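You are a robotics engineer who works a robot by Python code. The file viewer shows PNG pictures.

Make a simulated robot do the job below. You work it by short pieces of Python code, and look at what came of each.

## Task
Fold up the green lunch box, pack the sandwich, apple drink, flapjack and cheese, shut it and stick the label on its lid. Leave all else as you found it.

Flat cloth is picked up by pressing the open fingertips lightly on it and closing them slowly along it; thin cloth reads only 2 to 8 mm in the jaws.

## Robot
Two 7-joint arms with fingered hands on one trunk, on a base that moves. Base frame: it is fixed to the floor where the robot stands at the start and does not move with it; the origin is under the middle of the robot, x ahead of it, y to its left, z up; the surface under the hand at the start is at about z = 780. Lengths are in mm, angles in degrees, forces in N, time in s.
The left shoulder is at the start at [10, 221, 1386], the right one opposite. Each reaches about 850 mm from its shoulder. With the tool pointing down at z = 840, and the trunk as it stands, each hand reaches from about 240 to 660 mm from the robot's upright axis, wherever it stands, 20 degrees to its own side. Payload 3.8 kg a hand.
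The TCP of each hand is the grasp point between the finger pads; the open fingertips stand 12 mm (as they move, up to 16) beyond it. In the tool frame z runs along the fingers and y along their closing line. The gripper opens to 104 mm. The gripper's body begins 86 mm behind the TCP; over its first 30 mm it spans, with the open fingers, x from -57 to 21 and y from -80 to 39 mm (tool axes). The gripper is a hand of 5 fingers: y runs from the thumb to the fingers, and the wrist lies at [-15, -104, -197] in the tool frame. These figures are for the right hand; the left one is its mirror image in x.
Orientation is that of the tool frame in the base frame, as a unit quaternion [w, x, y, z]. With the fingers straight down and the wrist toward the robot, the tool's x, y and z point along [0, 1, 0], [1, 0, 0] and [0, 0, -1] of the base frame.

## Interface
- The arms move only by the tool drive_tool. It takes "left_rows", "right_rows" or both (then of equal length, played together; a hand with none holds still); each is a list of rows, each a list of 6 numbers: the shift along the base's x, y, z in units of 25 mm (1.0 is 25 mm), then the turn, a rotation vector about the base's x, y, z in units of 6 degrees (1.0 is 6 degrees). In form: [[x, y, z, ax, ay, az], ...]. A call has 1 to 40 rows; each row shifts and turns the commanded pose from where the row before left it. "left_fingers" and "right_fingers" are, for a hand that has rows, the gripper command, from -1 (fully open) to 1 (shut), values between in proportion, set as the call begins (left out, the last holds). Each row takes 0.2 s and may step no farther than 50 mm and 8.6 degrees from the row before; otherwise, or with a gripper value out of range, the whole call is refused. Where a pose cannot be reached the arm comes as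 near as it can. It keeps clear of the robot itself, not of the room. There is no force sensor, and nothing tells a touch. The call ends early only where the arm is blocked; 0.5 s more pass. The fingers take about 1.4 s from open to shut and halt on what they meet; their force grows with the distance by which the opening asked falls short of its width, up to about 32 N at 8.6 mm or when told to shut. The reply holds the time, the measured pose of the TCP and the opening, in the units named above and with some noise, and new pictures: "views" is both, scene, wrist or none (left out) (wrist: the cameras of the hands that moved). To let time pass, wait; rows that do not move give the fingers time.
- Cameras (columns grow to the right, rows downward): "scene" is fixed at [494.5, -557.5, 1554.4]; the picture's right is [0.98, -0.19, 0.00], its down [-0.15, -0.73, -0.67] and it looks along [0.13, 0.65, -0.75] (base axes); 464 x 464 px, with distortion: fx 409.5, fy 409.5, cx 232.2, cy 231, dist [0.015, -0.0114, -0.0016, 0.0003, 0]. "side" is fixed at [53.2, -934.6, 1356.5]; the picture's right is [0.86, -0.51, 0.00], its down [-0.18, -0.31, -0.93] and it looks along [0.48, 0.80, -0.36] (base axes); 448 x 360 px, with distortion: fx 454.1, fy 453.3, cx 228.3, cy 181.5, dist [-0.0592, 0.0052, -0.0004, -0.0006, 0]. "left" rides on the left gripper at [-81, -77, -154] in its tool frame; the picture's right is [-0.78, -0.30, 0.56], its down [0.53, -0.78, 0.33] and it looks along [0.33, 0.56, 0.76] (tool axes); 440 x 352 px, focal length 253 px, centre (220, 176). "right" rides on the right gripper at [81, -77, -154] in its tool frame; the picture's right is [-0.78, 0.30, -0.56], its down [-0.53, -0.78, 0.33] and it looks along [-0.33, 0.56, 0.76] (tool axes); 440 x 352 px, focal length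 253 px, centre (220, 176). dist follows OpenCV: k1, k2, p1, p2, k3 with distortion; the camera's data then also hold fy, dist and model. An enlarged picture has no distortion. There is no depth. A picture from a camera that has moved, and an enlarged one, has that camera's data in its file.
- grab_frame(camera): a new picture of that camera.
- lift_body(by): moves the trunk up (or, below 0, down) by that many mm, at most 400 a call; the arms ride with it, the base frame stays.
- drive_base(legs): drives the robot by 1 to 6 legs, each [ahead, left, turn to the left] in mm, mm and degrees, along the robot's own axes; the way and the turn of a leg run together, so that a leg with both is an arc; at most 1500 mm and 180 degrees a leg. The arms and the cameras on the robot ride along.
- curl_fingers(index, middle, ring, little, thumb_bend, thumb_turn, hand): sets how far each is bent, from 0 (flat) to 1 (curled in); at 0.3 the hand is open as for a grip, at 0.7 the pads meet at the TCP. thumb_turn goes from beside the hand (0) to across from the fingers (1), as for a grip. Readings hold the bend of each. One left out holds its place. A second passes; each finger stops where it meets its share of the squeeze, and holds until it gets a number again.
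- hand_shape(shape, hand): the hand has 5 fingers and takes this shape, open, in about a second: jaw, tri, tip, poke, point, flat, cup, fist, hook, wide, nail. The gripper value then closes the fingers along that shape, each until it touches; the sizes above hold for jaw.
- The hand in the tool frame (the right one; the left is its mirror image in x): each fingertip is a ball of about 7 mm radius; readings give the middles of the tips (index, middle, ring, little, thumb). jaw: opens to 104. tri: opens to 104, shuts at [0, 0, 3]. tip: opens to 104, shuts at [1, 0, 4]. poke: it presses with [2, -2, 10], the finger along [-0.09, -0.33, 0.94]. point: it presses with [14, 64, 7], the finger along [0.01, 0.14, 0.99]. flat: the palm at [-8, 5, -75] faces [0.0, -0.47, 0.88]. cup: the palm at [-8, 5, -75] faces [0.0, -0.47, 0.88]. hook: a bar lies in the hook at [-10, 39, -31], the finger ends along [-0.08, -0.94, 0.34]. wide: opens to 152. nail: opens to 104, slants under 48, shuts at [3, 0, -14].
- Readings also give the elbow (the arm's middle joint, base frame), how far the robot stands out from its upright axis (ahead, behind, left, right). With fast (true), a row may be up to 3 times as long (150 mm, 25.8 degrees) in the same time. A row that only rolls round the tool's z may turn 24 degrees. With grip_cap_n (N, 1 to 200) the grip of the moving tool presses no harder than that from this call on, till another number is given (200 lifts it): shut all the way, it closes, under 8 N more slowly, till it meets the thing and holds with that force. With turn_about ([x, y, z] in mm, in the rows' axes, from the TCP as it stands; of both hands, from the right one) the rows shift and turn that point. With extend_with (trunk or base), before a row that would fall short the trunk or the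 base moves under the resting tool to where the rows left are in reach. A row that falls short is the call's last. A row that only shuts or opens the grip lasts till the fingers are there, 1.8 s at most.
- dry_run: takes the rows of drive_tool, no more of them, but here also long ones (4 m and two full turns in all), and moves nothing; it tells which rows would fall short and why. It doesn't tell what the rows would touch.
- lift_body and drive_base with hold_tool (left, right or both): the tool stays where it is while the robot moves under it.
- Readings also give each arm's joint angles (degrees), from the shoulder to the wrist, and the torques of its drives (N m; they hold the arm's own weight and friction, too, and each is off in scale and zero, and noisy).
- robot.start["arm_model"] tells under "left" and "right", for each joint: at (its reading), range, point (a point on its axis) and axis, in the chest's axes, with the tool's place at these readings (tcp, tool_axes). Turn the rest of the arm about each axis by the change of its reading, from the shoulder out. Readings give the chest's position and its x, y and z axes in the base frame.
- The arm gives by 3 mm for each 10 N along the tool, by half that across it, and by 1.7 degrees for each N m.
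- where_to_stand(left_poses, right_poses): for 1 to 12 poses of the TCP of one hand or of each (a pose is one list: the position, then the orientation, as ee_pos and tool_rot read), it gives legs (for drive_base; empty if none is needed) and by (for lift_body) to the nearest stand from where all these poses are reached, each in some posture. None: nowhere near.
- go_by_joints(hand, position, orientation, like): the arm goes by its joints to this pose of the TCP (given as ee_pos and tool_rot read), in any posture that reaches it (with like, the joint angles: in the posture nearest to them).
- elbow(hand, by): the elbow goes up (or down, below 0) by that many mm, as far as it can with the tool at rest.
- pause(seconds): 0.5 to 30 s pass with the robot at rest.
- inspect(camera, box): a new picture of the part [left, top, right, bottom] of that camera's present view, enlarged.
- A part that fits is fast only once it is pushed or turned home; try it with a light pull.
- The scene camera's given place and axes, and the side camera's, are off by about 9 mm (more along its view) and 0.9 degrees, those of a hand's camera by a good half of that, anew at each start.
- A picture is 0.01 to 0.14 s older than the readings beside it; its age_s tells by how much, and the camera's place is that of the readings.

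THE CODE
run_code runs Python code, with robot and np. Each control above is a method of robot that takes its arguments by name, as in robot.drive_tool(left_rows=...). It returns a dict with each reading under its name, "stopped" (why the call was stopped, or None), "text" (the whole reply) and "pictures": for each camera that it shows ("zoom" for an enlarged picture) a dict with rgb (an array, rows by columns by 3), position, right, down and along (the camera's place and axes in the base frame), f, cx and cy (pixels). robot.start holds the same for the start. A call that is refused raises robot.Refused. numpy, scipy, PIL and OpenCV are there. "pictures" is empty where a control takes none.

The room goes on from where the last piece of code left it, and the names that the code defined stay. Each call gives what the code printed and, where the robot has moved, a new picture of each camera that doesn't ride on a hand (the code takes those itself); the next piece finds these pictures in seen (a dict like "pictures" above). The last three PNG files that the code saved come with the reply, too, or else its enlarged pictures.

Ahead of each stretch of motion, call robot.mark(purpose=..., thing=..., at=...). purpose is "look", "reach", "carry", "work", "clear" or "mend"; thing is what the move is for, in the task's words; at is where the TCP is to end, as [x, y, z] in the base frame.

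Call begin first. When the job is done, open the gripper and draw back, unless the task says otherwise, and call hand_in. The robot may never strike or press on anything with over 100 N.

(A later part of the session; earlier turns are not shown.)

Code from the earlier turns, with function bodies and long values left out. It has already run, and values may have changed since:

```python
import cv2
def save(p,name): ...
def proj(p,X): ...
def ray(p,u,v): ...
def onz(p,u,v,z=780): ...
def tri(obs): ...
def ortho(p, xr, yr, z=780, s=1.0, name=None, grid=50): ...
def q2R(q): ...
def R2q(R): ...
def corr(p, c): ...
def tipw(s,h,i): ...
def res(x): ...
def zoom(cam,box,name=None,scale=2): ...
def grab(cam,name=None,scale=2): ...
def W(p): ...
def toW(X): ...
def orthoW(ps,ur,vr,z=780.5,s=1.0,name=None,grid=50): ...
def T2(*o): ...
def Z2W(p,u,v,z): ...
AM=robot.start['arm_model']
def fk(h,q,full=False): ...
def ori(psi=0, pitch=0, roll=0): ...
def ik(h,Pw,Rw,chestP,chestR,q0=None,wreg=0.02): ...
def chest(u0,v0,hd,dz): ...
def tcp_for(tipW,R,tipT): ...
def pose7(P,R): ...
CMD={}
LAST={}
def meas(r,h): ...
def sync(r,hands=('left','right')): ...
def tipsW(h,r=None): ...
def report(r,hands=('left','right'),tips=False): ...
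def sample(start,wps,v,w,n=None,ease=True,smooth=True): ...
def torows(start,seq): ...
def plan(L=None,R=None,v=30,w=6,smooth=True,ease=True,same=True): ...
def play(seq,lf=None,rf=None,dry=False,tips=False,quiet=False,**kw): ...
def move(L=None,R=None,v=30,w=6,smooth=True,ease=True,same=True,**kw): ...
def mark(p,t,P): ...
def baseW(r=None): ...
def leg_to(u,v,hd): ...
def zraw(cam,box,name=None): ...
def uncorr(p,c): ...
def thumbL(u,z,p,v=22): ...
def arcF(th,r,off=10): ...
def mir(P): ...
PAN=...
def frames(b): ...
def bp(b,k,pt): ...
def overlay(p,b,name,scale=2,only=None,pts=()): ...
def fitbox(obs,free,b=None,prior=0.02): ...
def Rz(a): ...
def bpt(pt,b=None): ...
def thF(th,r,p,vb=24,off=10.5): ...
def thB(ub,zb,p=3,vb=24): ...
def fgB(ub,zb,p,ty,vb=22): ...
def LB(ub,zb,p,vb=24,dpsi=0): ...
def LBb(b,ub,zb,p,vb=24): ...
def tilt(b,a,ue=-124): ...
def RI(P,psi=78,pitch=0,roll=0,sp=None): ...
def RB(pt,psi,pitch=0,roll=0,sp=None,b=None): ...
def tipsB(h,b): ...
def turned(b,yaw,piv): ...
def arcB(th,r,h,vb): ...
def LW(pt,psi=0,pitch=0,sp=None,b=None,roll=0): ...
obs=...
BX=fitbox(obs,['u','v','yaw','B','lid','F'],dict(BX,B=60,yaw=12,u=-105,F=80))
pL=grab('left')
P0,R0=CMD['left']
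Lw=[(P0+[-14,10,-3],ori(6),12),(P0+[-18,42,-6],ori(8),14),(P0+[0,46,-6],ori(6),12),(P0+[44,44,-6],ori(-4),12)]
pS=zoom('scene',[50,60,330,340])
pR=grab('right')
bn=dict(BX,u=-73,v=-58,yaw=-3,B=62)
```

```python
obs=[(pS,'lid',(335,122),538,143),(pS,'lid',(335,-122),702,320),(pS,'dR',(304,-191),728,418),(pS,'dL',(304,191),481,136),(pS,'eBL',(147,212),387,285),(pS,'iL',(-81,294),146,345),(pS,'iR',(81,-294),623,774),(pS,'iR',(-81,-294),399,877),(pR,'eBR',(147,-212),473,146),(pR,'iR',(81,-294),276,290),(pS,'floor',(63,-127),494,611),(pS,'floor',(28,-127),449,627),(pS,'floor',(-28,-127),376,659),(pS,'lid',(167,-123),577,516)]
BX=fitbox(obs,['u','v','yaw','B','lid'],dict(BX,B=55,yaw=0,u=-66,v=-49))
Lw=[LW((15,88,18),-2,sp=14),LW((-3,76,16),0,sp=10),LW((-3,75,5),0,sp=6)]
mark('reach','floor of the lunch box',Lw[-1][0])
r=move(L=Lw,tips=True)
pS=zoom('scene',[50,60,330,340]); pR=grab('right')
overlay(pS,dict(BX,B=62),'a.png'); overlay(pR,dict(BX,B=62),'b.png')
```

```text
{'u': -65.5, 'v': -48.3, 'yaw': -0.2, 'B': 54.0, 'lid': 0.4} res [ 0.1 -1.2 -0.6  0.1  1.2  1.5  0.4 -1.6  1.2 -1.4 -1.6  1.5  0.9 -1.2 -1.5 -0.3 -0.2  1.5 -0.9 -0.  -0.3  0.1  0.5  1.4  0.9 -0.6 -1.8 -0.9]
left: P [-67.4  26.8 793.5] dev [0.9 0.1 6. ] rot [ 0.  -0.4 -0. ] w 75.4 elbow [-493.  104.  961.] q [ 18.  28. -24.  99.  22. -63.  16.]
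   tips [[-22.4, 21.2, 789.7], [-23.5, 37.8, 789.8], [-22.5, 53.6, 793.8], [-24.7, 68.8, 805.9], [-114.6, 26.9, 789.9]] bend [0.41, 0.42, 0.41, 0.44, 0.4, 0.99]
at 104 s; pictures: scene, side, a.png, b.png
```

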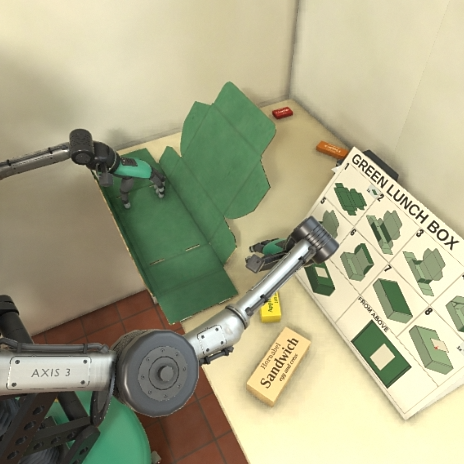

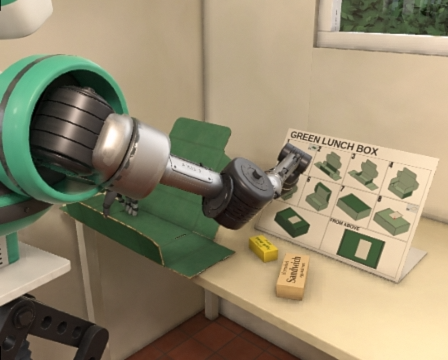

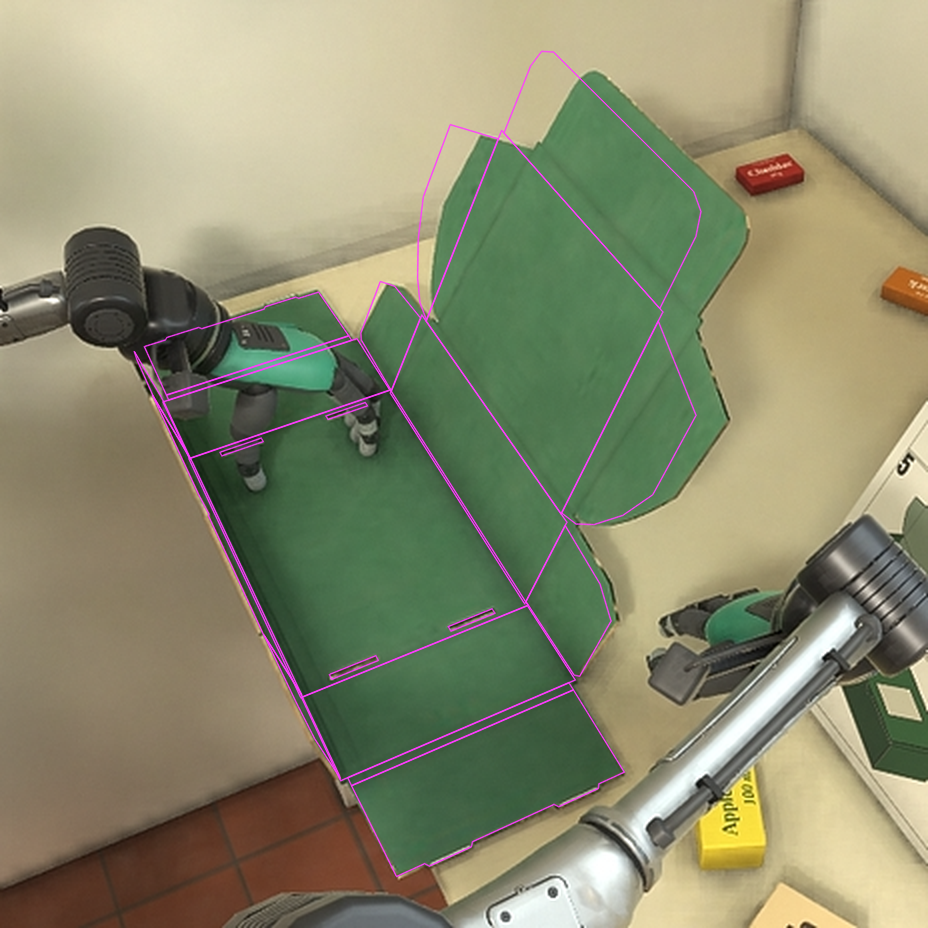

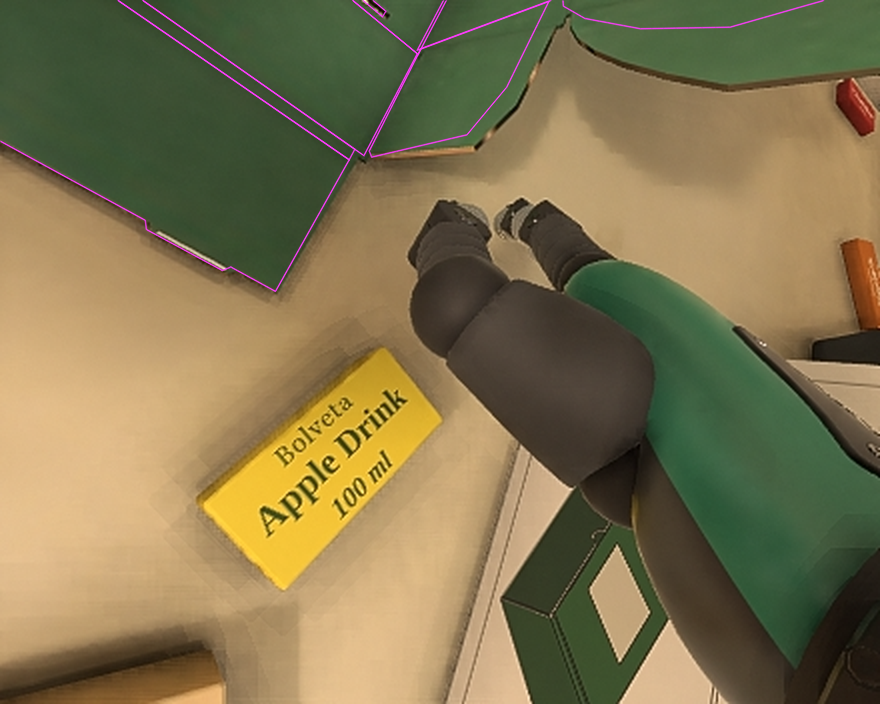

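```python
def hand_caps(shape,h='right',ty=59.):
    C=[]
    kn=[(11,27,-80),(-11,31,-78),(-33,27,-80),(-53,18,-85)]
    if shape=='flat':
        tp=[(12.4,96.9,-24.7),(-12,106.7,-20),(-33.4,97.8,-25.1),(-54.2,76.6,-36.3)]
        for n,k,t in zip('imrl',kn,tp):
            k=np.array(k,float);t=np.array(t); m=k+0.6*(t-k); C+=[(n,k,m,10),(n,m,t,7.5)]
        C+=[('t',(40,43,-53),(58,0,-85),10),('t',(58,0,-85),(25,-25,-105),14)]
    else:
        a=(59-ty)/52
        for n,k,x,dz in zip('imrl',kn,(6,-11,-28,-43),(0,0,-4,-20)):
            pip=np.array([(k[0]+x)/2,60-28*a,-48+13*a+dz*0.4]); dip=np.array([x,65-43*a,-22+10*a+dz*0.8]); t=np.array([x,ty,3.5+dz])
            C+=[(n,k,pip,10),(n,pip,dip,9),(n,dip,t,7.5)]
        ip=(0,-ty-5-10*a,-24+5*a); mcp=(2,-64+16*a,-56+8*a)
        C+=[('t',(0,-ty,2.5),ip,8.5),('t',ip,mcp,10),('t',mcp,(4,-45,-100),16)]
    for x in (5,-20,-42): C.append(('palm',(x,22,-86),(x*0.5-8,-55,-145),15))
    C+=[('wrist',(-15,-85,-172),(-15,-137,-241),42),('cam',(81,-77,-154),(72,-92,-175),22)]
    s=np.array([1 if h=='right' else -1,1,1]); return [(n,np.array(a,float)*s,np.array(b,float)*s,r) for n,a,b,r in C]
def pdist(Q,poly):
    poly=np.array(poly,float); A=poly; B=np.roll(poly,-1,0); D=B-A
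    t=np.clip(((Q[:,None,:2]-A)*D).sum(2)/(D*D).sum(1),0,1); e=np.linalg.norm(Q[:,None,:2]-(A+t[...,None]*D),axis=2).min(1)
    ins=np.array([cv2.pointPolygonTest(poly.astype(np.float32),(float(a),float(b)),False)>=0 for a,b in Q[:,:2]])
    e[ins]=0; return np.hypot(e,np.maximum(np.abs(Q[:,2]+1.5)-1.5,0))
def clear(pose,b,shape,h='right',ty=59.,thr=6,extra=True):
    P,R=pose[:2]; Fm=frames(b); out={}
    for n,a,c,r in hand_caps(shape,h,ty):
        X=P+(a+np.linspace(0,1,7)[:,None]*(c-a))@R.T
        for k,(Rk,tk) in Fm.items():
            d=pdist((X-tk)@Rk,PAN[k][3]).min()-r
            if d<thr: out[(n,k)]=min(out.get((n,k),99),round(float(d),1))
        if extra:
            dt=np.hypot(np.maximum(-124-X[:,0],0),np.maximum(X[:,2]-780,0)+np.maximum(750-X[:,2],0)).min()-r
            dw=(300-X[:,1]).min()-r
            nc=np.array([-0.874,0.486]); sc=(X[:,0]-155)*nc[0]+(X[:,2]-780)*nc[1]; al=(X[:,0]-155)*0.486+(X[:,2]-780)*0.874
            dc=np.sqrt(sc**2+np.maximum(X[:,1]+290,0)**2+np.maximum(al-305,0)**2).min()-r
            for k,d in (('table',dt),('room',dw-15),('card',dc-8)):
                if d<thr: out[(n,k)]=min(out.get((n,k),99),round(float(d),1))
    return ' '.join(f'{a}/{b_}:{d}' for (a,b_),d in out.items())
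FT=np.array([(12.4,96.9,-24.7),(-12,106.7,-20),(-33.4,97.8,-25.1),(-54.2,76.6,-36.3)])
def ear_pose(ear,beta,wall,fi,s,hh,psi,pitch=-10,off=9,h='right',b=None):
    b=dict(b or BX); b[ear]=beta; b[ear[1]]=wall
    su=1 if ear[1]=='B' else -1; sv=1 if ear[2]=='L' else -1
    X=bp(b,ear,(su*(87.5+hh),sv*(131+s),-1.5-off)); R=ori(psi+b['yaw'],pitch)
    t=FT[fi]*np.array([1 if h=='right' else -1,1,1])
    return (tcp_for(X,R,t),R),b
BX.update(eBR=0,eBL=0,eFR=0,eFL=0,lid=0,dR=0,F=80)
EB=[(-15,54,0,52,34,88),(10,58,0,52,34,88),(40,62,0,55,32,88),(70,62,1,48,26,82),(100,60,1,52,22,66),(122,58,1,55,20,52),(141,56,1,56,18,42)]
WB=[]
for e in EB:
    p,b=ear_pose('eBR',*e); WB.append(p); print(e[0],np.round(p[0]+p[1]@FT[1]),clear(p,dict(b,eBR=max(e[0],0)),'flat'))
EF=[(-18,80,1,42,30,50),(10,80,1,42,30,52),(45,80,1,46,30,60),(80,80,1,62,28,68),(110,80,0,45,24,74),(139,79,0,47,22,76)]
WF=[]
for e in EF:
    p,b=ear_pose('eFR',*e,b=dict(BX,eBR=75,B=58)); WF.append(p); print(e[0],np.round(p[0]+p[1]@FT[1]),clear(p,dict(b,eFR=max(e[0],0)),'flat'))
```

```text
-15 [  84. -220.  790.] i/eBR:-9.2 m/table:2.2
10 [  64. -225.  804.] i/eBR:-10.0
40 [  36. -220.  817.] i/eBR:0.0
70 [  -3. -204.  824.] i/eBR:-3.7 m/eBR:0.0
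100 [ -13. -179.  827.] i/eBR:2.6 m/eBR:-0.0
122 [ -11. -158.  826.] m/eBR:-0.0
141 [  -3. -142.  820.] m/eBR:-0.0
-18 [-180. -216.  807.] r/eFR:0.2 l/eFR:-3.4
10 [-160. -222.  811.] m/eFR:0.0 r/eFR:-7.5 l/eFR:3.5
45 [-133. -218.  816.] m/eFR:-0.0 r/eFR:1.4
80 [-100. -199.  819.] i/eFR:3.3 m/eFR:0.0
110 [ -87. -171.  807.] i/eFR:-0.0
139 [ -95. -147.  804.] i/eFR:0.0 t/F:1.8 t/eFR:1.2
at 104 s; pictures: none, as the robot has not moved
```

```python
def RM(P,psi,pitch=-10,sp=None,fi=1,roll=0):
    R=ori(psi,pitch,roll); t=(tcp_for(P,R,FT[fi]),R); return t+(sp,) if sp else t
p0,_=ear_pose('eBR',-12,54,0,64,40,88,pitch=-2); p1,_=ear_pose('eBR',12,58,0,60,36,88,pitch=-4)
print(np.round(p0[0]+p0[1]@FT[0]),clear(p0,BX,'flat'),'|',clear(p1,dict(BX,eBR=12,B=58),'flat'))
Rw=[p0,p1]+WB[2:]
seq=plan(R=Rw,v=16); play(seq,dry=True)
mark('work','right back ear',Rw[-1][0])
r=play(seq,tips=True)
pS=zoom('scene',[120,170,290,340]); pR=grab('right'); pL=grab('left')
b_=dict(BX,B=56,eBR=137)
overlay(pS,b_,'a.png'); overlay(pR,b_,'b.png'); overlay(pL,b_,'c.png')
```

```text
[  63. -240.  801.] i/eBR:-0.4 | i/eBR:-4.8
22 rows; every row is in reach
right: P [ -91.7 -201.1  815.8] dev [ 0.5  4.  -3.1] rot [ 0.  -0.2  0.4] w 50.4 elbow [-294. -543.  984.] q [ 34.  26. -50. 102.  30. -76.  22.]
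   tips [[-26.6, -126.0, 823.9], [-4.5, -137.2, 816.4], [5.3, -158.2, 823.8], [5.2, -186.4, 838.5], [-79.8, -135.7, 860.0]] bend [0.0, 0.0, 0.0, 0.0, 0.98, 0.01]
at 109 s; pictures: scene, side, a.png, b.png, c.png
```

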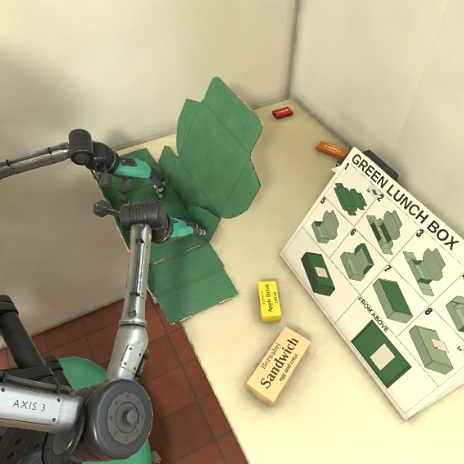

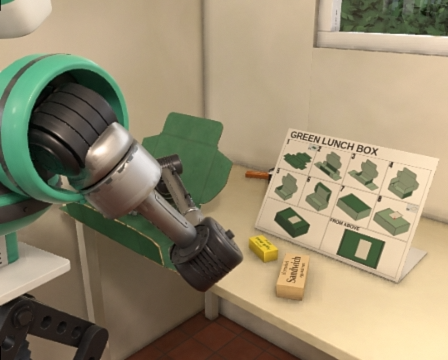

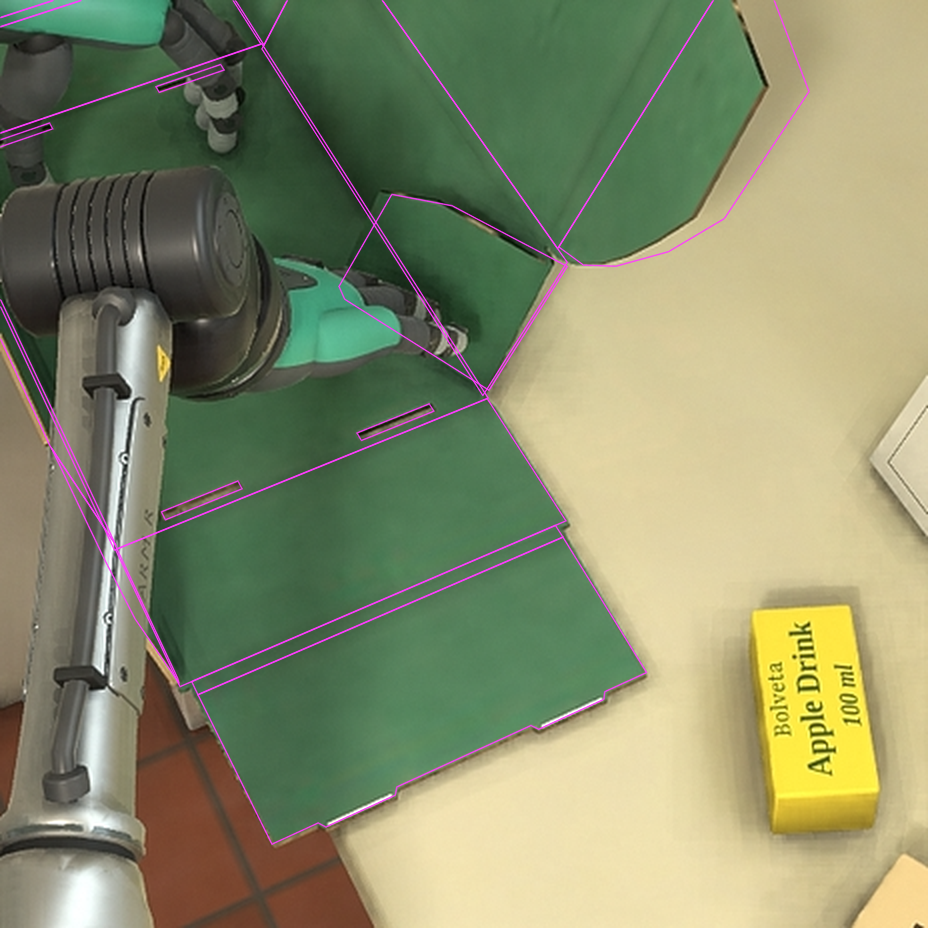

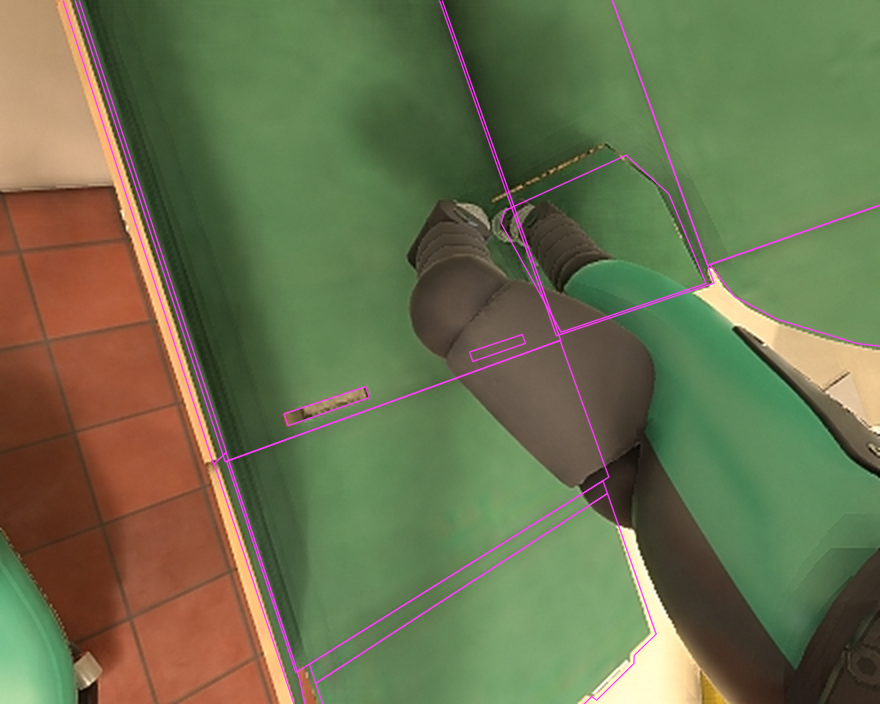

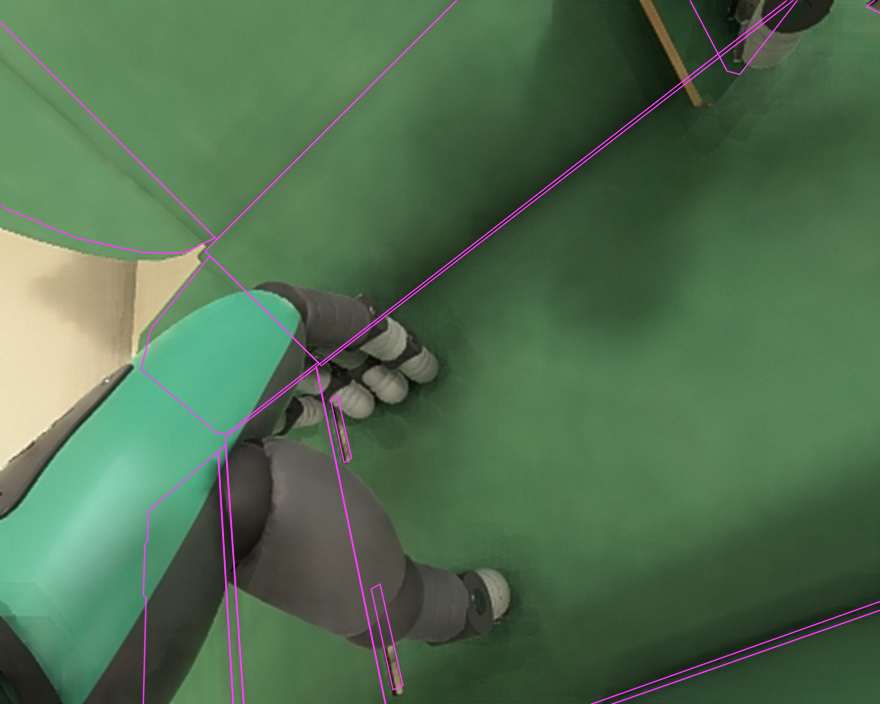

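```python
CMD['right']=(CMD['right'][0]+np.array([1.2,2.7,-1.8]),CMD['right'][1])
BX.update(B=61,eBR=78)
q1,_=ear_pose('eBR',108,61,1,60,22,46); q2,_=ear_pose('eBR',72,61,1,64,28,50,off=13)
Rw=[q1,q2,RM([-130,-232,884],50),RM([-190,-226,862],50),WF[0]]
for p in Rw: print(np.round(p[0]+p[1]@FT[1]),clear(p,BX,'flat'))
seq=plan(R=Rw,v=24); print([clear(p,BX,'flat',thr=2) for p in seq['right']])
mark('reach','right front ear',Rw[-1][0])
r=play(seq)
pS=zoom('scene',[120,170,290,340]); pR=grab('right')
overlay(pS,BX,'a.png'); overlay(pR,BX,'b.png')
```

```text
[ -20. -169.  830.] m/eBR:2.1 r/eBR:-7.5
[ -15. -212.  834.] i/eBR:-2.1
[-130. -232.  884.] 
[-190. -226.  862.] 
[-180. -216.  807.] r/eFR:0.2 l/eFR:-3.4
['r/eBR:-4.5 l/eBR:-3.3', 'r/eBR:-8.7', 'm/eBR:-6.7 r/eBR:1.7', 'i/eBR:-6.0', 'i/eBR:1.4', '', '', '', '', '', '', '', '', '', 'l/eFR:-0.1', 'r/eFR:0.2 l/eFR:-3.4']
!! clock: 111.6
left_ee_pos: [410.7, 251.9, 794.1]
left_tool_rot: [0.002, 0.595, 0.804, 0.004]
left_width: 75.3
left_shape: jaw
left_bend: [0.42, 0.41, 0.41, 0.41, 0.41, 0.99]
left_fingertips: [[-6.1, 43.9, 4.5], [10.5, 44.3, 3.4], [26.9, 44.8, 0.0], [42.0, 46.8, -14.1], [0.0, -45.6, 2.6]]
left_joint angles: [18.3, 28.5, -24.4, 98.7, 22.3, -62.6, 15.4]
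left_joint torques: [4.55, 1.14, 1.05, 0.87, 0.12, -0.09, -0.11]
left_elbow: [-23.2, 202.0, 963.5]
right_ee_pos: [342.6, -117.9, 876.7]
right_tool_r
right: P [-241.2 -304.4  876.7] dev [ 18.  -13.2  70.6] rot [0.  0.1 0.5] w 50.2 elbow [-359. -680. 1039.] q [ 16.  55. -43. 144.  36. -79.  28.]
Traceback (most recent call last):
  File "code65", line 9, in <module>
    r=play(seq)
  File "code16", line 56, in play
    print('!!',r['text'][:500]); report(r,list(seq),tips); sync(r,list(seq)); raise RuntimeError('move stopped')
                                                                              ^^^^^^^^^^^^^^^^^^^^^^^^^^^^^^^^^^
RuntimeError: move stopped
at 112 s; pictures: scene, side
```

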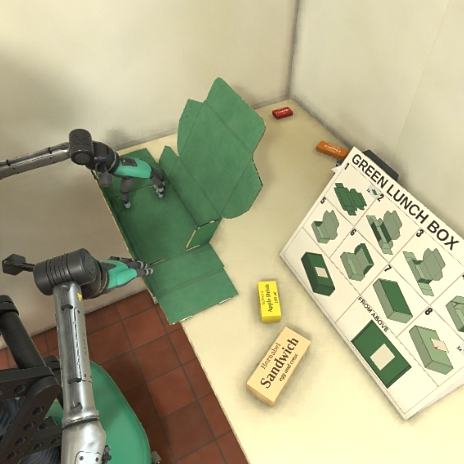

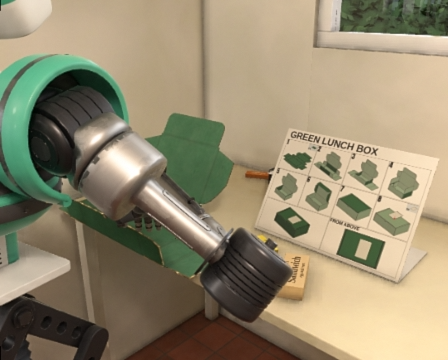

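```python
print(tipsB('right',BX)); print(LAST['chest position'],LAST['chest axes'],LAST['trunk travel left (down, up)'])
def chestNow(): return np.array(LAST['chest position']),np.array(LAST['chest axes']).T
def shoulder(h): 
    cp,cr=chestNow(); return toW(cp+cr@np.array(AM[h]['point'][1]))
def reach(pose,h='right'):
    P,R=pose[:2]; j6=P+R@np.array([-15 if h=='right' else 15,-137.5,-241]); return round(float(np.linalg.norm(j6-shoulder(h))))
print(shoulder('right'),shoulder('left'),reach(CMD['right']))
EF=[(-22,80,1,42,30,56,8),(10,80,1,42,30,58,8),(45,80,1,46,30,63,4),(80,80,1,62,28,69,-2),(110,80,0,45,25,74,-6),(139,79,0,47,24,76,-8)]
WF=[]
for e in EF:
    p,b=ear_pose('eFR',*e,b=BX); WF.append(p); print(e[0],np.round(p[0]+p[1]@FT[1]),reach(p),clear(p,dict(b,eFR=max(e[0],0)),'flat'))
Rw=[RM([-186,-224,868],53,2),RM([-190,-220,838],55,6)]+WF
print([reach(p) for p in Rw])
seq=plan(R=Rw,v=17); play(seq,dry=True); print([clear(p,BX,'flat',thr=2) for p in seq['right'][:6]])
pS=zoom('scene',[120,170,290,340]); overlay(pS,BX,'a.png')
```

```text
[[-121.2 -173.   101.5]
 [ -97.8 -180.8   93.9]
 [ -85.  -200.2  101.2]
 [ -81.  -228.1  115.9]
 [-172.5 -190.4  138.4]]
[34.6, -167.1, 1215.1] [[0.8718, 0.4839, -0.0759], [-0.4853, 0.8743, 0.0003], [0.0665, 0.0366, 0.9971]] [-286.0, 170.0]
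[-465.8 -468.7 1212.2] [-556.4  -35.9 1212.4] 209
-22 [-183. -214.  807.] 259 r/eFR:2.2 l/eFR:-1.5
10 [-160. -222.  811.] 271 m/eFR:0.0 r/eFR:-7.5 l/eFR:5.9
45 [-133. -218.  816.] 291 m/eFR:0.0 r/eFR:1.8
80 [-100. -199.  819.] 331 i/eFR:4.6 m/eFR:-0.0
110 [ -87. -170.  808.] 368 i/eFR:-0.0
139 [ -95. -147.  806.] 375 i/eFR:0.0 t/F:2.7 t/eFR:2.0
[190, 221, 259, 271, 291, 331, 368, 375]
18 rows; right hand would fall short: row 1, 2, 3 (row 1: joint 4 at its end (1 is at the shoulder); short by 6.0 mm and 2.0 degrees; another posture of the arm reaches the last pose; with extend_with the robot looks for a place from which the rows are in reach)
['', '', '', '', '', '']
at 112 s; pictures: scene, side, a.png
```

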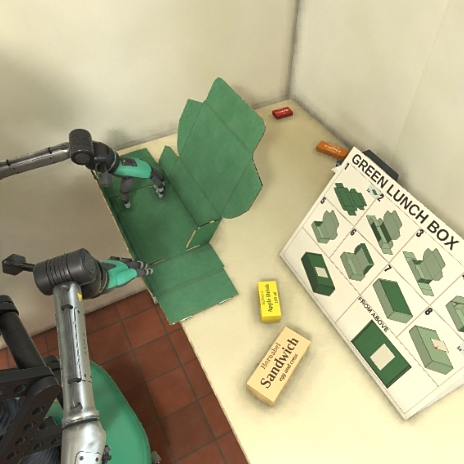

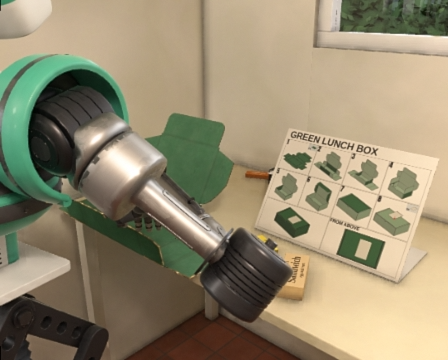

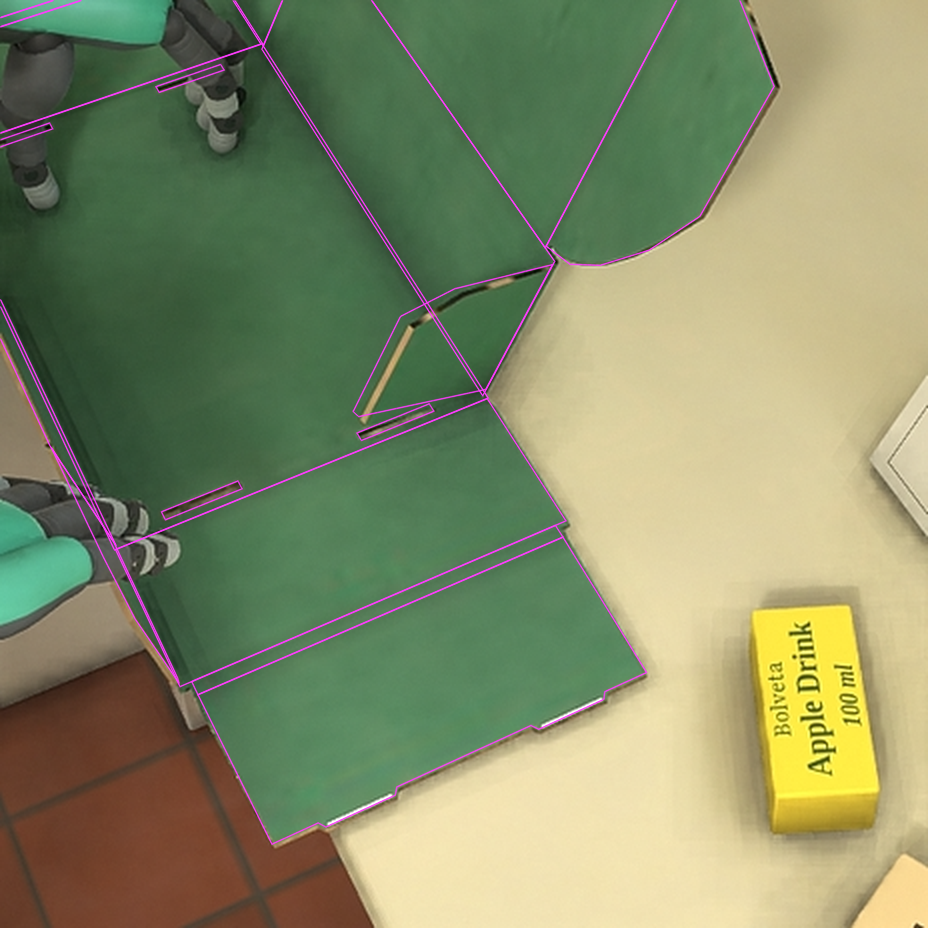

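```python
BX.update(eBR=73,B=60)
EF=[(-22,80,2,50,32,70,4),(10,80,2,54,30,68,4),(45,80,1,46,30,68,2),(80,80,1,62,28,71,-2),(110,80,0,45,25,74,-6),(141,79,0,47,24,76,-8)]
WF=[]
for e in EF:
    p,b=ear_pose('eFR',*e,b=BX); WF.append(p); print(e[0],np.round(p[0]+p[1]@FT[1]),reach(p),clear(p,dict(b,eFR=max(e[0],0)),'flat'))
Rw=[RM([-178,-222,877],63,-9),RM([-203,-214,856],72,-4)]+WF
print([reach(p) for p in Rw])
seq=plan(R=Rw,v=17); r=play(seq,dry=True); print([reach(p) for p in seq['right'][:8]],[clear(p,BX,'flat',thr=2) for p in seq['right'][:8]])
```

```text
-22 [-203. -206.  804.] 271 l/eFR:4.5
10 [-175. -217.  807.] 282 r/eFR:-0.0 l/eFR:-4.6
45 [-133. -218.  816.] 303 m/eFR:0.0 r/eFR:-0.4
80 [-100. -199.  819.] 337 i/eFR:5.5 m/eFR:-0.0
110 [ -87. -170.  808.] 368 i/eFR:-0.0 l/eBR:5.9
141 [ -96. -145.  806.] 375 i/eFR:-0.0 t/F:1.1 t/eFR:0.4
[220, 231, 271, 282, 303, 337, 368, 375]
20 rows; every row is in reach
[211, 215, 221, 224, 232, 241, 253, 265] ['', '', '', '', '', '', 'l/eFR:0.7', '']
at 112 s; pictures: scene, side
```

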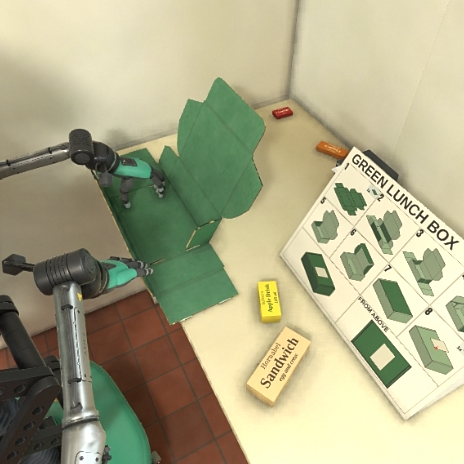

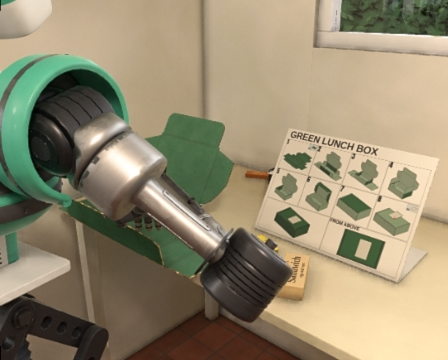

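```python
Rw=[RM([-180,-222,877],64,-9),RM([-209,-212,856],73,-4)]+WF
seq=plan(R=Rw,v=17); r=play(seq,dry=True)
if 'every row' in r['text']:
    mark('work','right front ear',Rw[-1][0])
    r=play(seq,tips=True)
    pS=zoom('scene',[100,170,270,340]); pR=grab('right'); pL=grab('left')
    b_=dict(BX,eFR=138)
    overlay(pS,b_,'a.png'); overlay(pR,b_,'b.png'); overlay(pL,b_,'c.png')
```

```text
20 rows; every row is in reach
right: P [-134.9 -248.2  800.2] dev [-0.5 -0.6 -0.9] rot [-0.3 -0.2 -0.1] w 50.2 elbow [-300. -612. 1014.] q [ 33.  40. -53. 109.  52. -65. -13.]
   tips [[-121.4, -149.4, 811.6], [-97.5, -146.9, 803.8], [-77.8, -159.2, 811.1], [-62.5, -183.1, 825.3], [-161.7, -188.5, 846.3]] bend [0.01, 0.0, 0.0, 0.0, 0.97, 0.01]
at 117 s; pictures: scene, side, a.png, b.png, c.png
```

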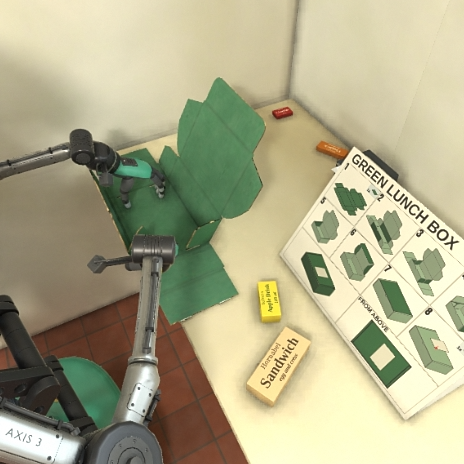

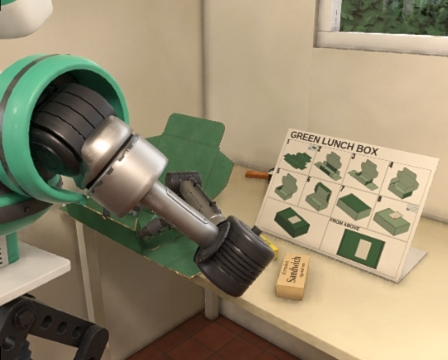

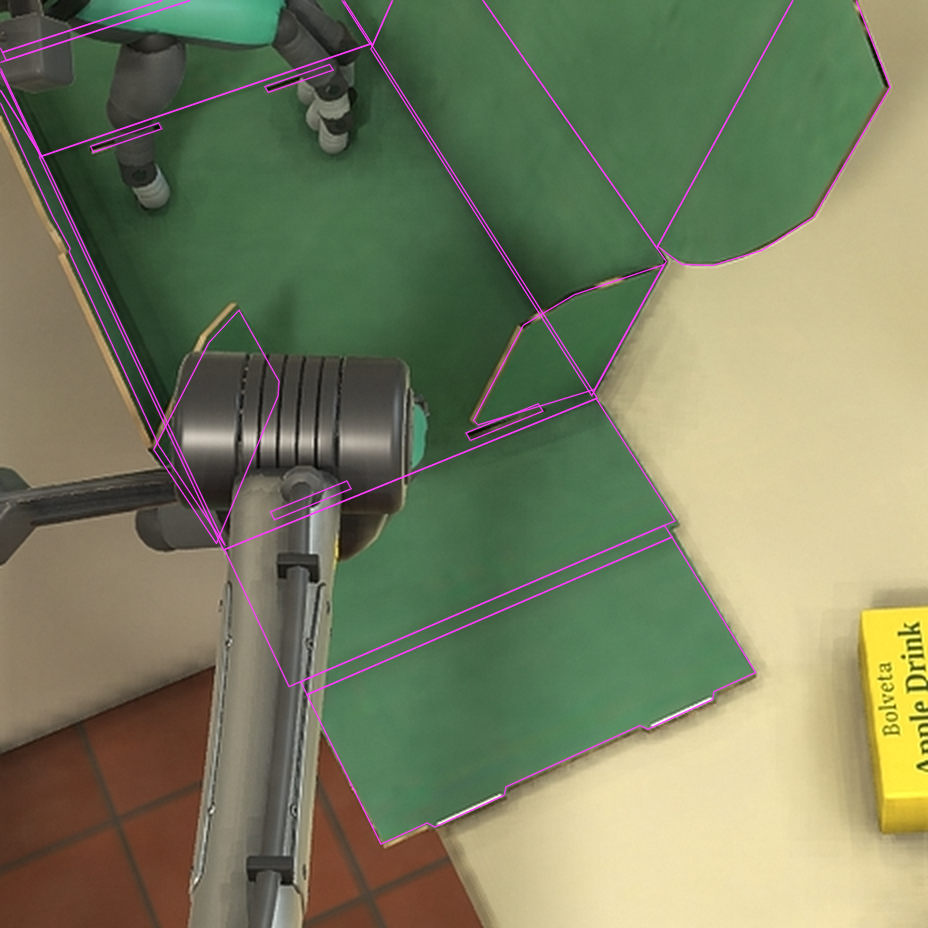

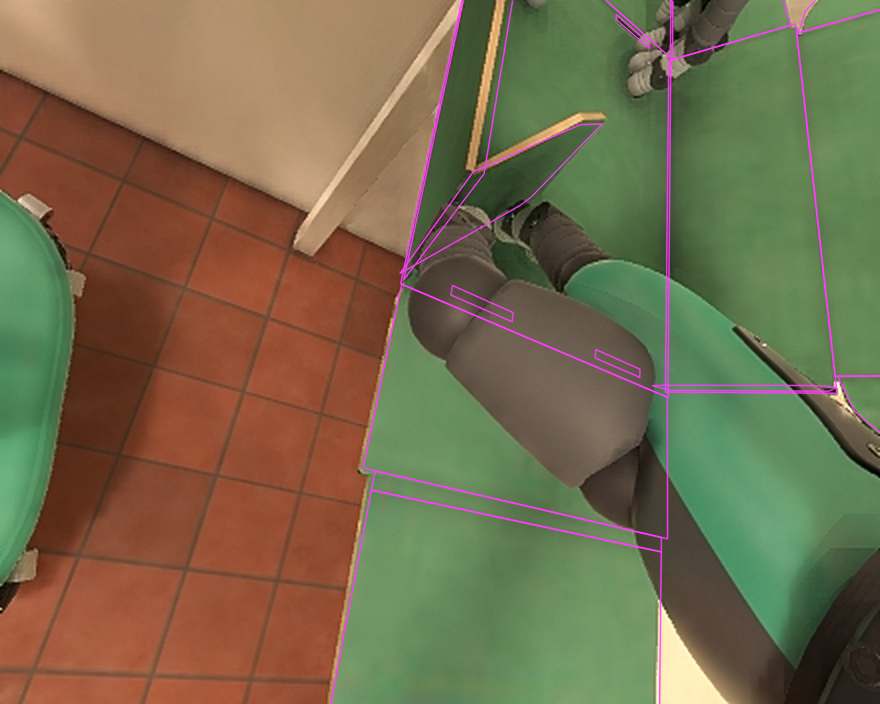

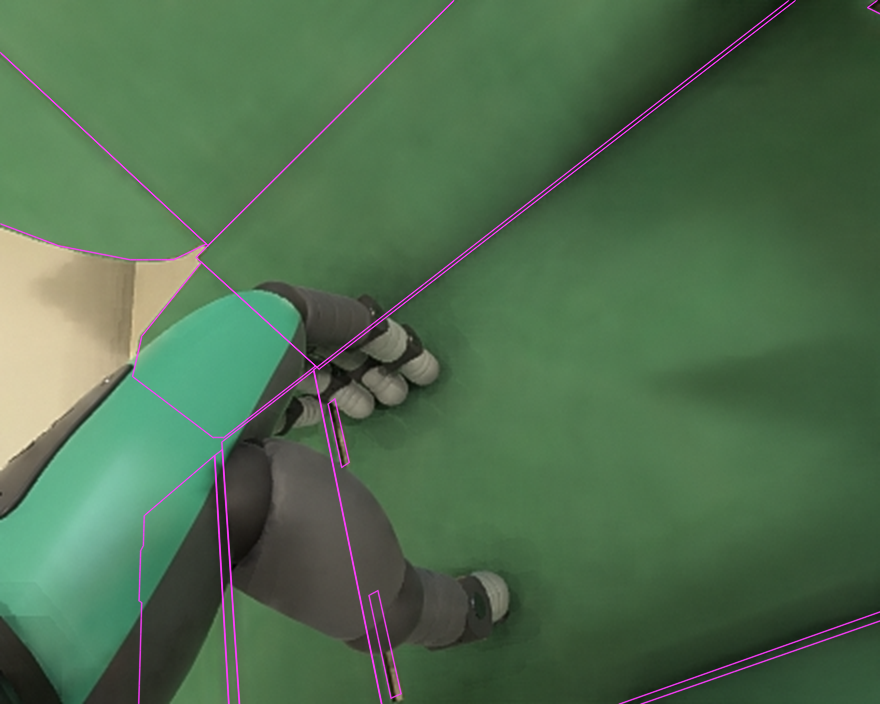

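```python
BX.update(eFR=75,F=78)
def side_pt(phi,r,hh,ub,sv=-1):
    t=np.radians(phi); return (ub,sv*(134+r*np.cos(t)+hh*np.sin(t)),-1.5+r*np.sin(t)-hh*np.cos(t))
def RMb(pt,psi,pitch,sp=None,fi=1): return RM(bpt(pt),psi+BX['yaw'],pitch,sp,fi)
q1,_=ear_pose('eFR',112,79,0,46,25,74,-6); q2,_=ear_pose('eFR',74,79,1,55,26,68,0,off=14)
A0=[q1,q2,RMb((-95,-215,26),52,6),RMb((-128,-228,-2),38,10,14),RMb((-108,-229,-27),35,10,12),RMb((-71,-229,-27),35,10,12)]
A1=[RMb(side_pt(a,r_,h_,ub),ps_,pt) for a,r_,h_,ub,ps_,pt in [(12,95,22,-70,36,12),(28,100,16,-62,48,16),(46,112,11,-40,66,24),(66,124,9,-12,82,31),(88,134,9,4,90,35)]]
for p in A0: print(np.round(p[0]+p[1]@FT[1]),reach(p),clear(p,BX,'flat'))
for p,a in zip(A1,(12,28,46,66,88)): print(np.round(p[0]+p[1]@FT[1]),reach(p),clear(p,dict(BX,oR=a),'flat'))
seq=plan(R=A0,v=20); print([clear(p,BX,'flat',thr=2) for p in seq['right']])
play(plan(R=A0+A1,v=18),dry=True);
```

```text
[ -87. -168.  809.] 367 i/eFR:-8.0 m/eFR:-8.7 r/eFR:1.3 l/eBR:5.4
[-110. -208.  816.] 319 m/eFR:5.8
[-161. -263.  808.] 252 
[-194. -276.  780.] 262 
[-174. -277.  756.] 290 
[-137. -277.  756.] 300 m/table:5.8 r/iR:2.7 r/table:1.5 l/iR:0.9
[-136. -280.  779.] 286 m/table:4.8 r/iR:5.3 r/table:0.6
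[-128. -278.  814.] 290 i/iR:3.4 m/iR:5.6
[-106. -268.  854.] 356 i/iR:2.1 m/iR:2.3
[ -78. -241.  891.] 439 m/iR:0.2
[ -62. -196.  915.] 481 m/iR:0.0
['i/eFR:-9.4 m/eFR:-9.6 r/eFR:-4.2', 'i/eFR:-7.5 m/eFR:-10.0', 'i/eFR:-7.5 m/eFR:-7.0 r/eFR:-1.6', '', '', '', '', '', '', '', '', '', '', '', '', '', '', '', 'r/table:1.5 l/iR:0.9']
34 rows; every row is in reach
at 117 s; pictures: scene, side
```

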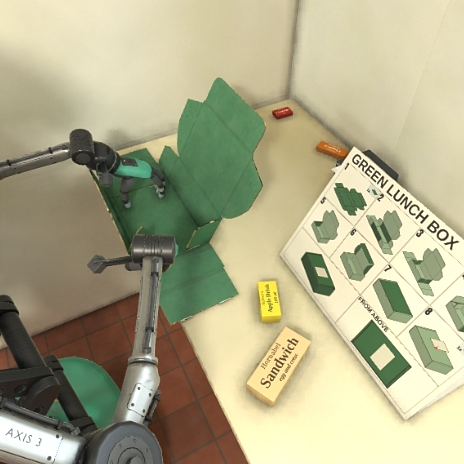

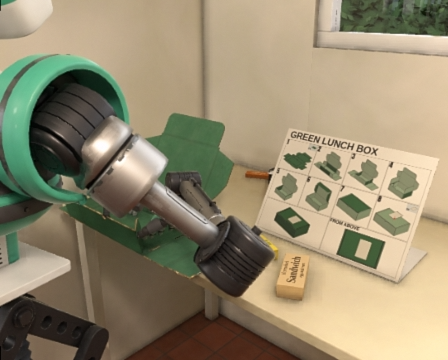

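```python
print(Z2W(pS,447,842,778),Z2W(pS,487,922,778),Z2W(pS,386,846,782))
A0[-1]=RMb((-75,-229,-26),35,10,12); A1[0]=RMb(side_pt(12,95,22,-74),36,12)
mark('reach','right side wall',A0[-1][0])
r=move(R=A0,v=20,tips=True)
pS=zoom('scene',[100,190,270,360]); pR=grab('right'); pD=zoom('side',[120,200,260,312])
overlay(pS,BX,'a.png'); overlay(pR,BX,'b.png'); overlay(pD,BX,'c.png')
```

```text
[-124.2 -349.4  778. ] [-124.2 -387.   778. ] [-145.9 -342.1  782. ]
right: P [-231.2 -324.6  717. ] dev [ 0.3  0.5 -1.3] rot [-0.3  0.3 -0.2] w 50.2 elbow [-509. -671. 1004.] q [-24.  43. -31. 123. -13. -35.  40.]
   tips [[-163.5, -263.8, 757.9], [-141.7, -276.4, 753.4], [-136.4, -299.7, 758.1], [-143.3, -329.7, 765.6], [-225.9, -271.6, 776.7]] bend [0.0, 0.0, 0.0, 0.0, 0.97, 0.01]
at 121 s; pictures: scene, side, a.png, b.png, c.png
```

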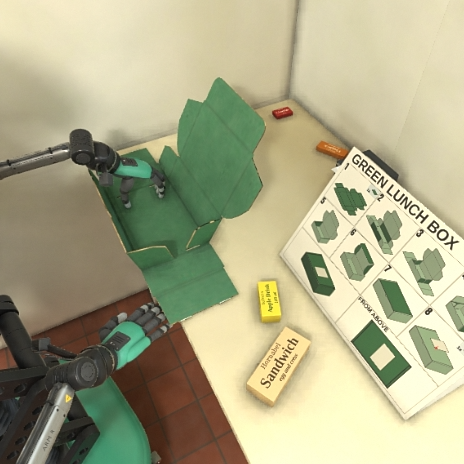

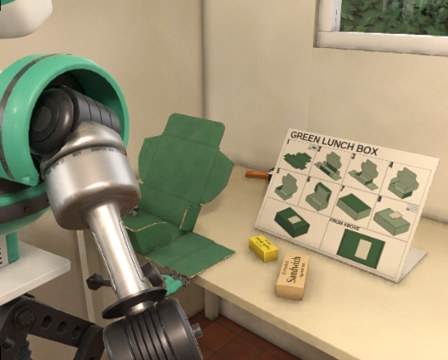

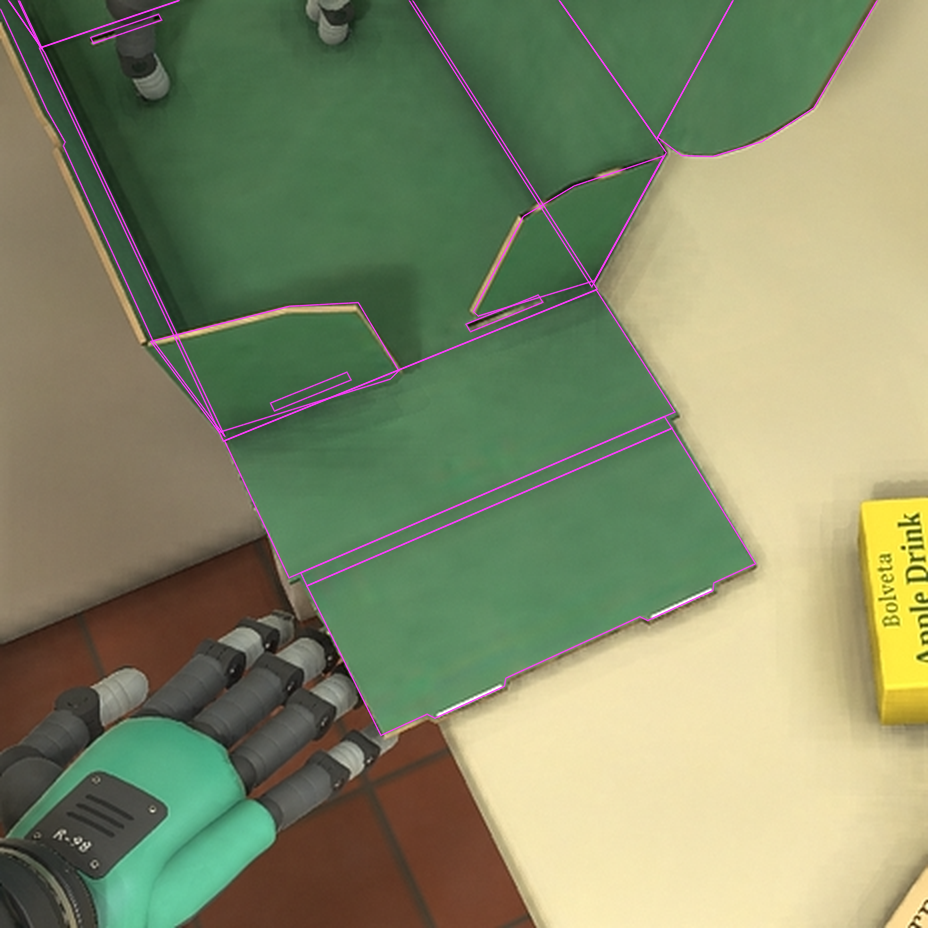

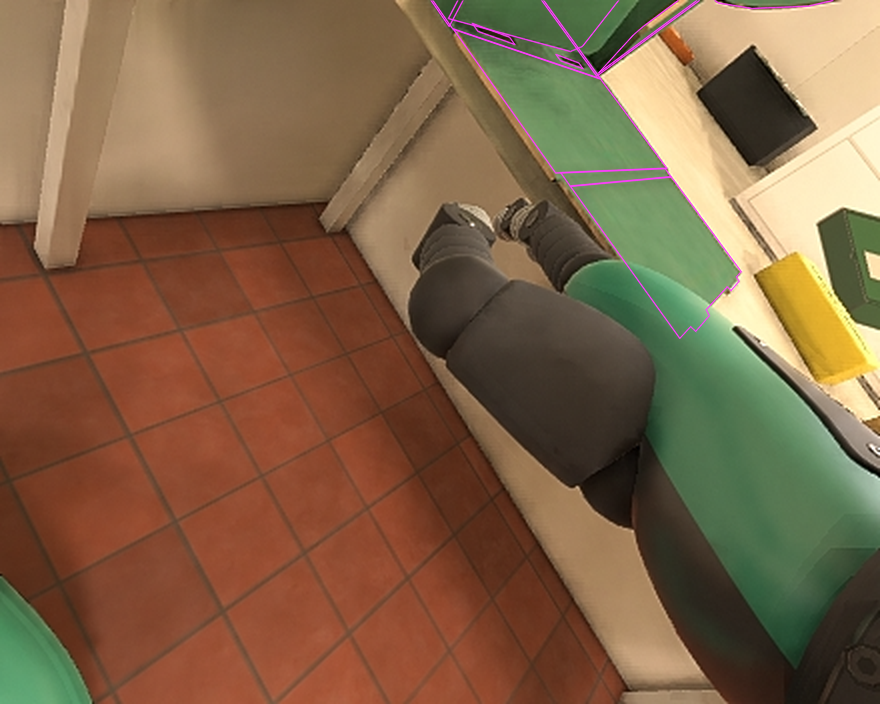

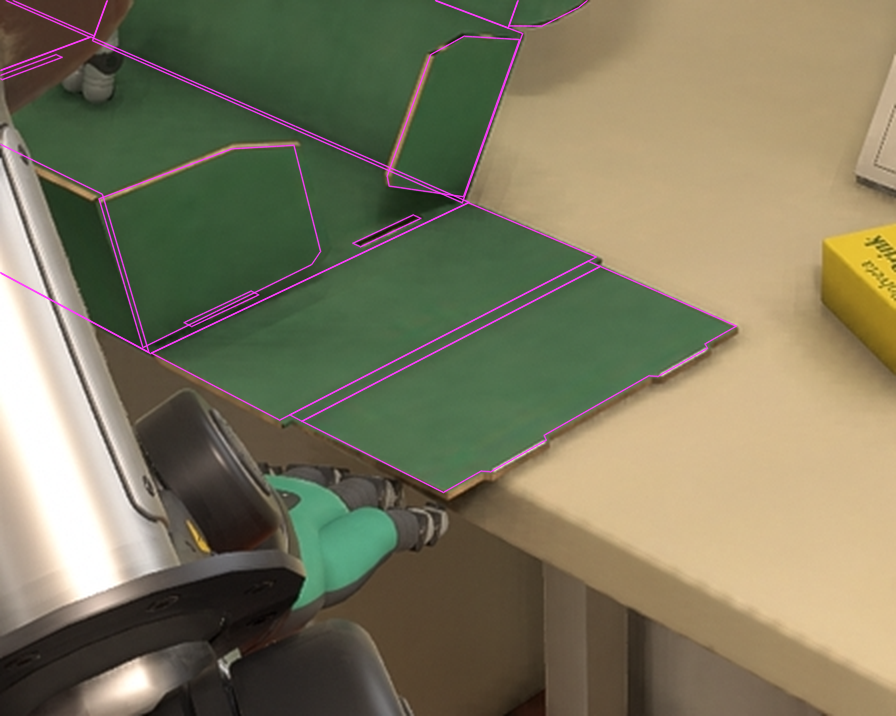

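```python
A1[0]=RMb(side_pt(12,95,22,-72),36,12)
mark('work','right side wall',A1[-1][0])
r=move(R=A1[:3],v=16,tips=True)
pS=zoom('scene',[100,170,270,340]); pR=grab('right'); pD=zoom('side',[120,180,260,292])
b_=dict(BX,oR=47)
overlay(pS,b_,'a.png'); overlay(pR,b_,'b.png'); overlay(pD,b_,'c.png')
```

```text
right: P [-154.5 -346.   791.4] dev [-0.7 -1.5 -0.9] rot [-0.2 -0.1 -0.3] w 50.2 elbow [-357. -731. 1130.] q [ 32.  76. -76. 116.  16.   6.  34.]
   tips [[-134.0, -271.0, 851.1], [-108.4, -270.7, 851.2], [-91.4, -287.6, 854.0], [-82.4, -318.0, 855.8], [-183.8, -312.0, 857.7]] bend [0.01, 0.01, 0.0, 0.0, 0.98, 0.01]
at 123 s; pictures: scene, side, a.png, b.png, c.png
```

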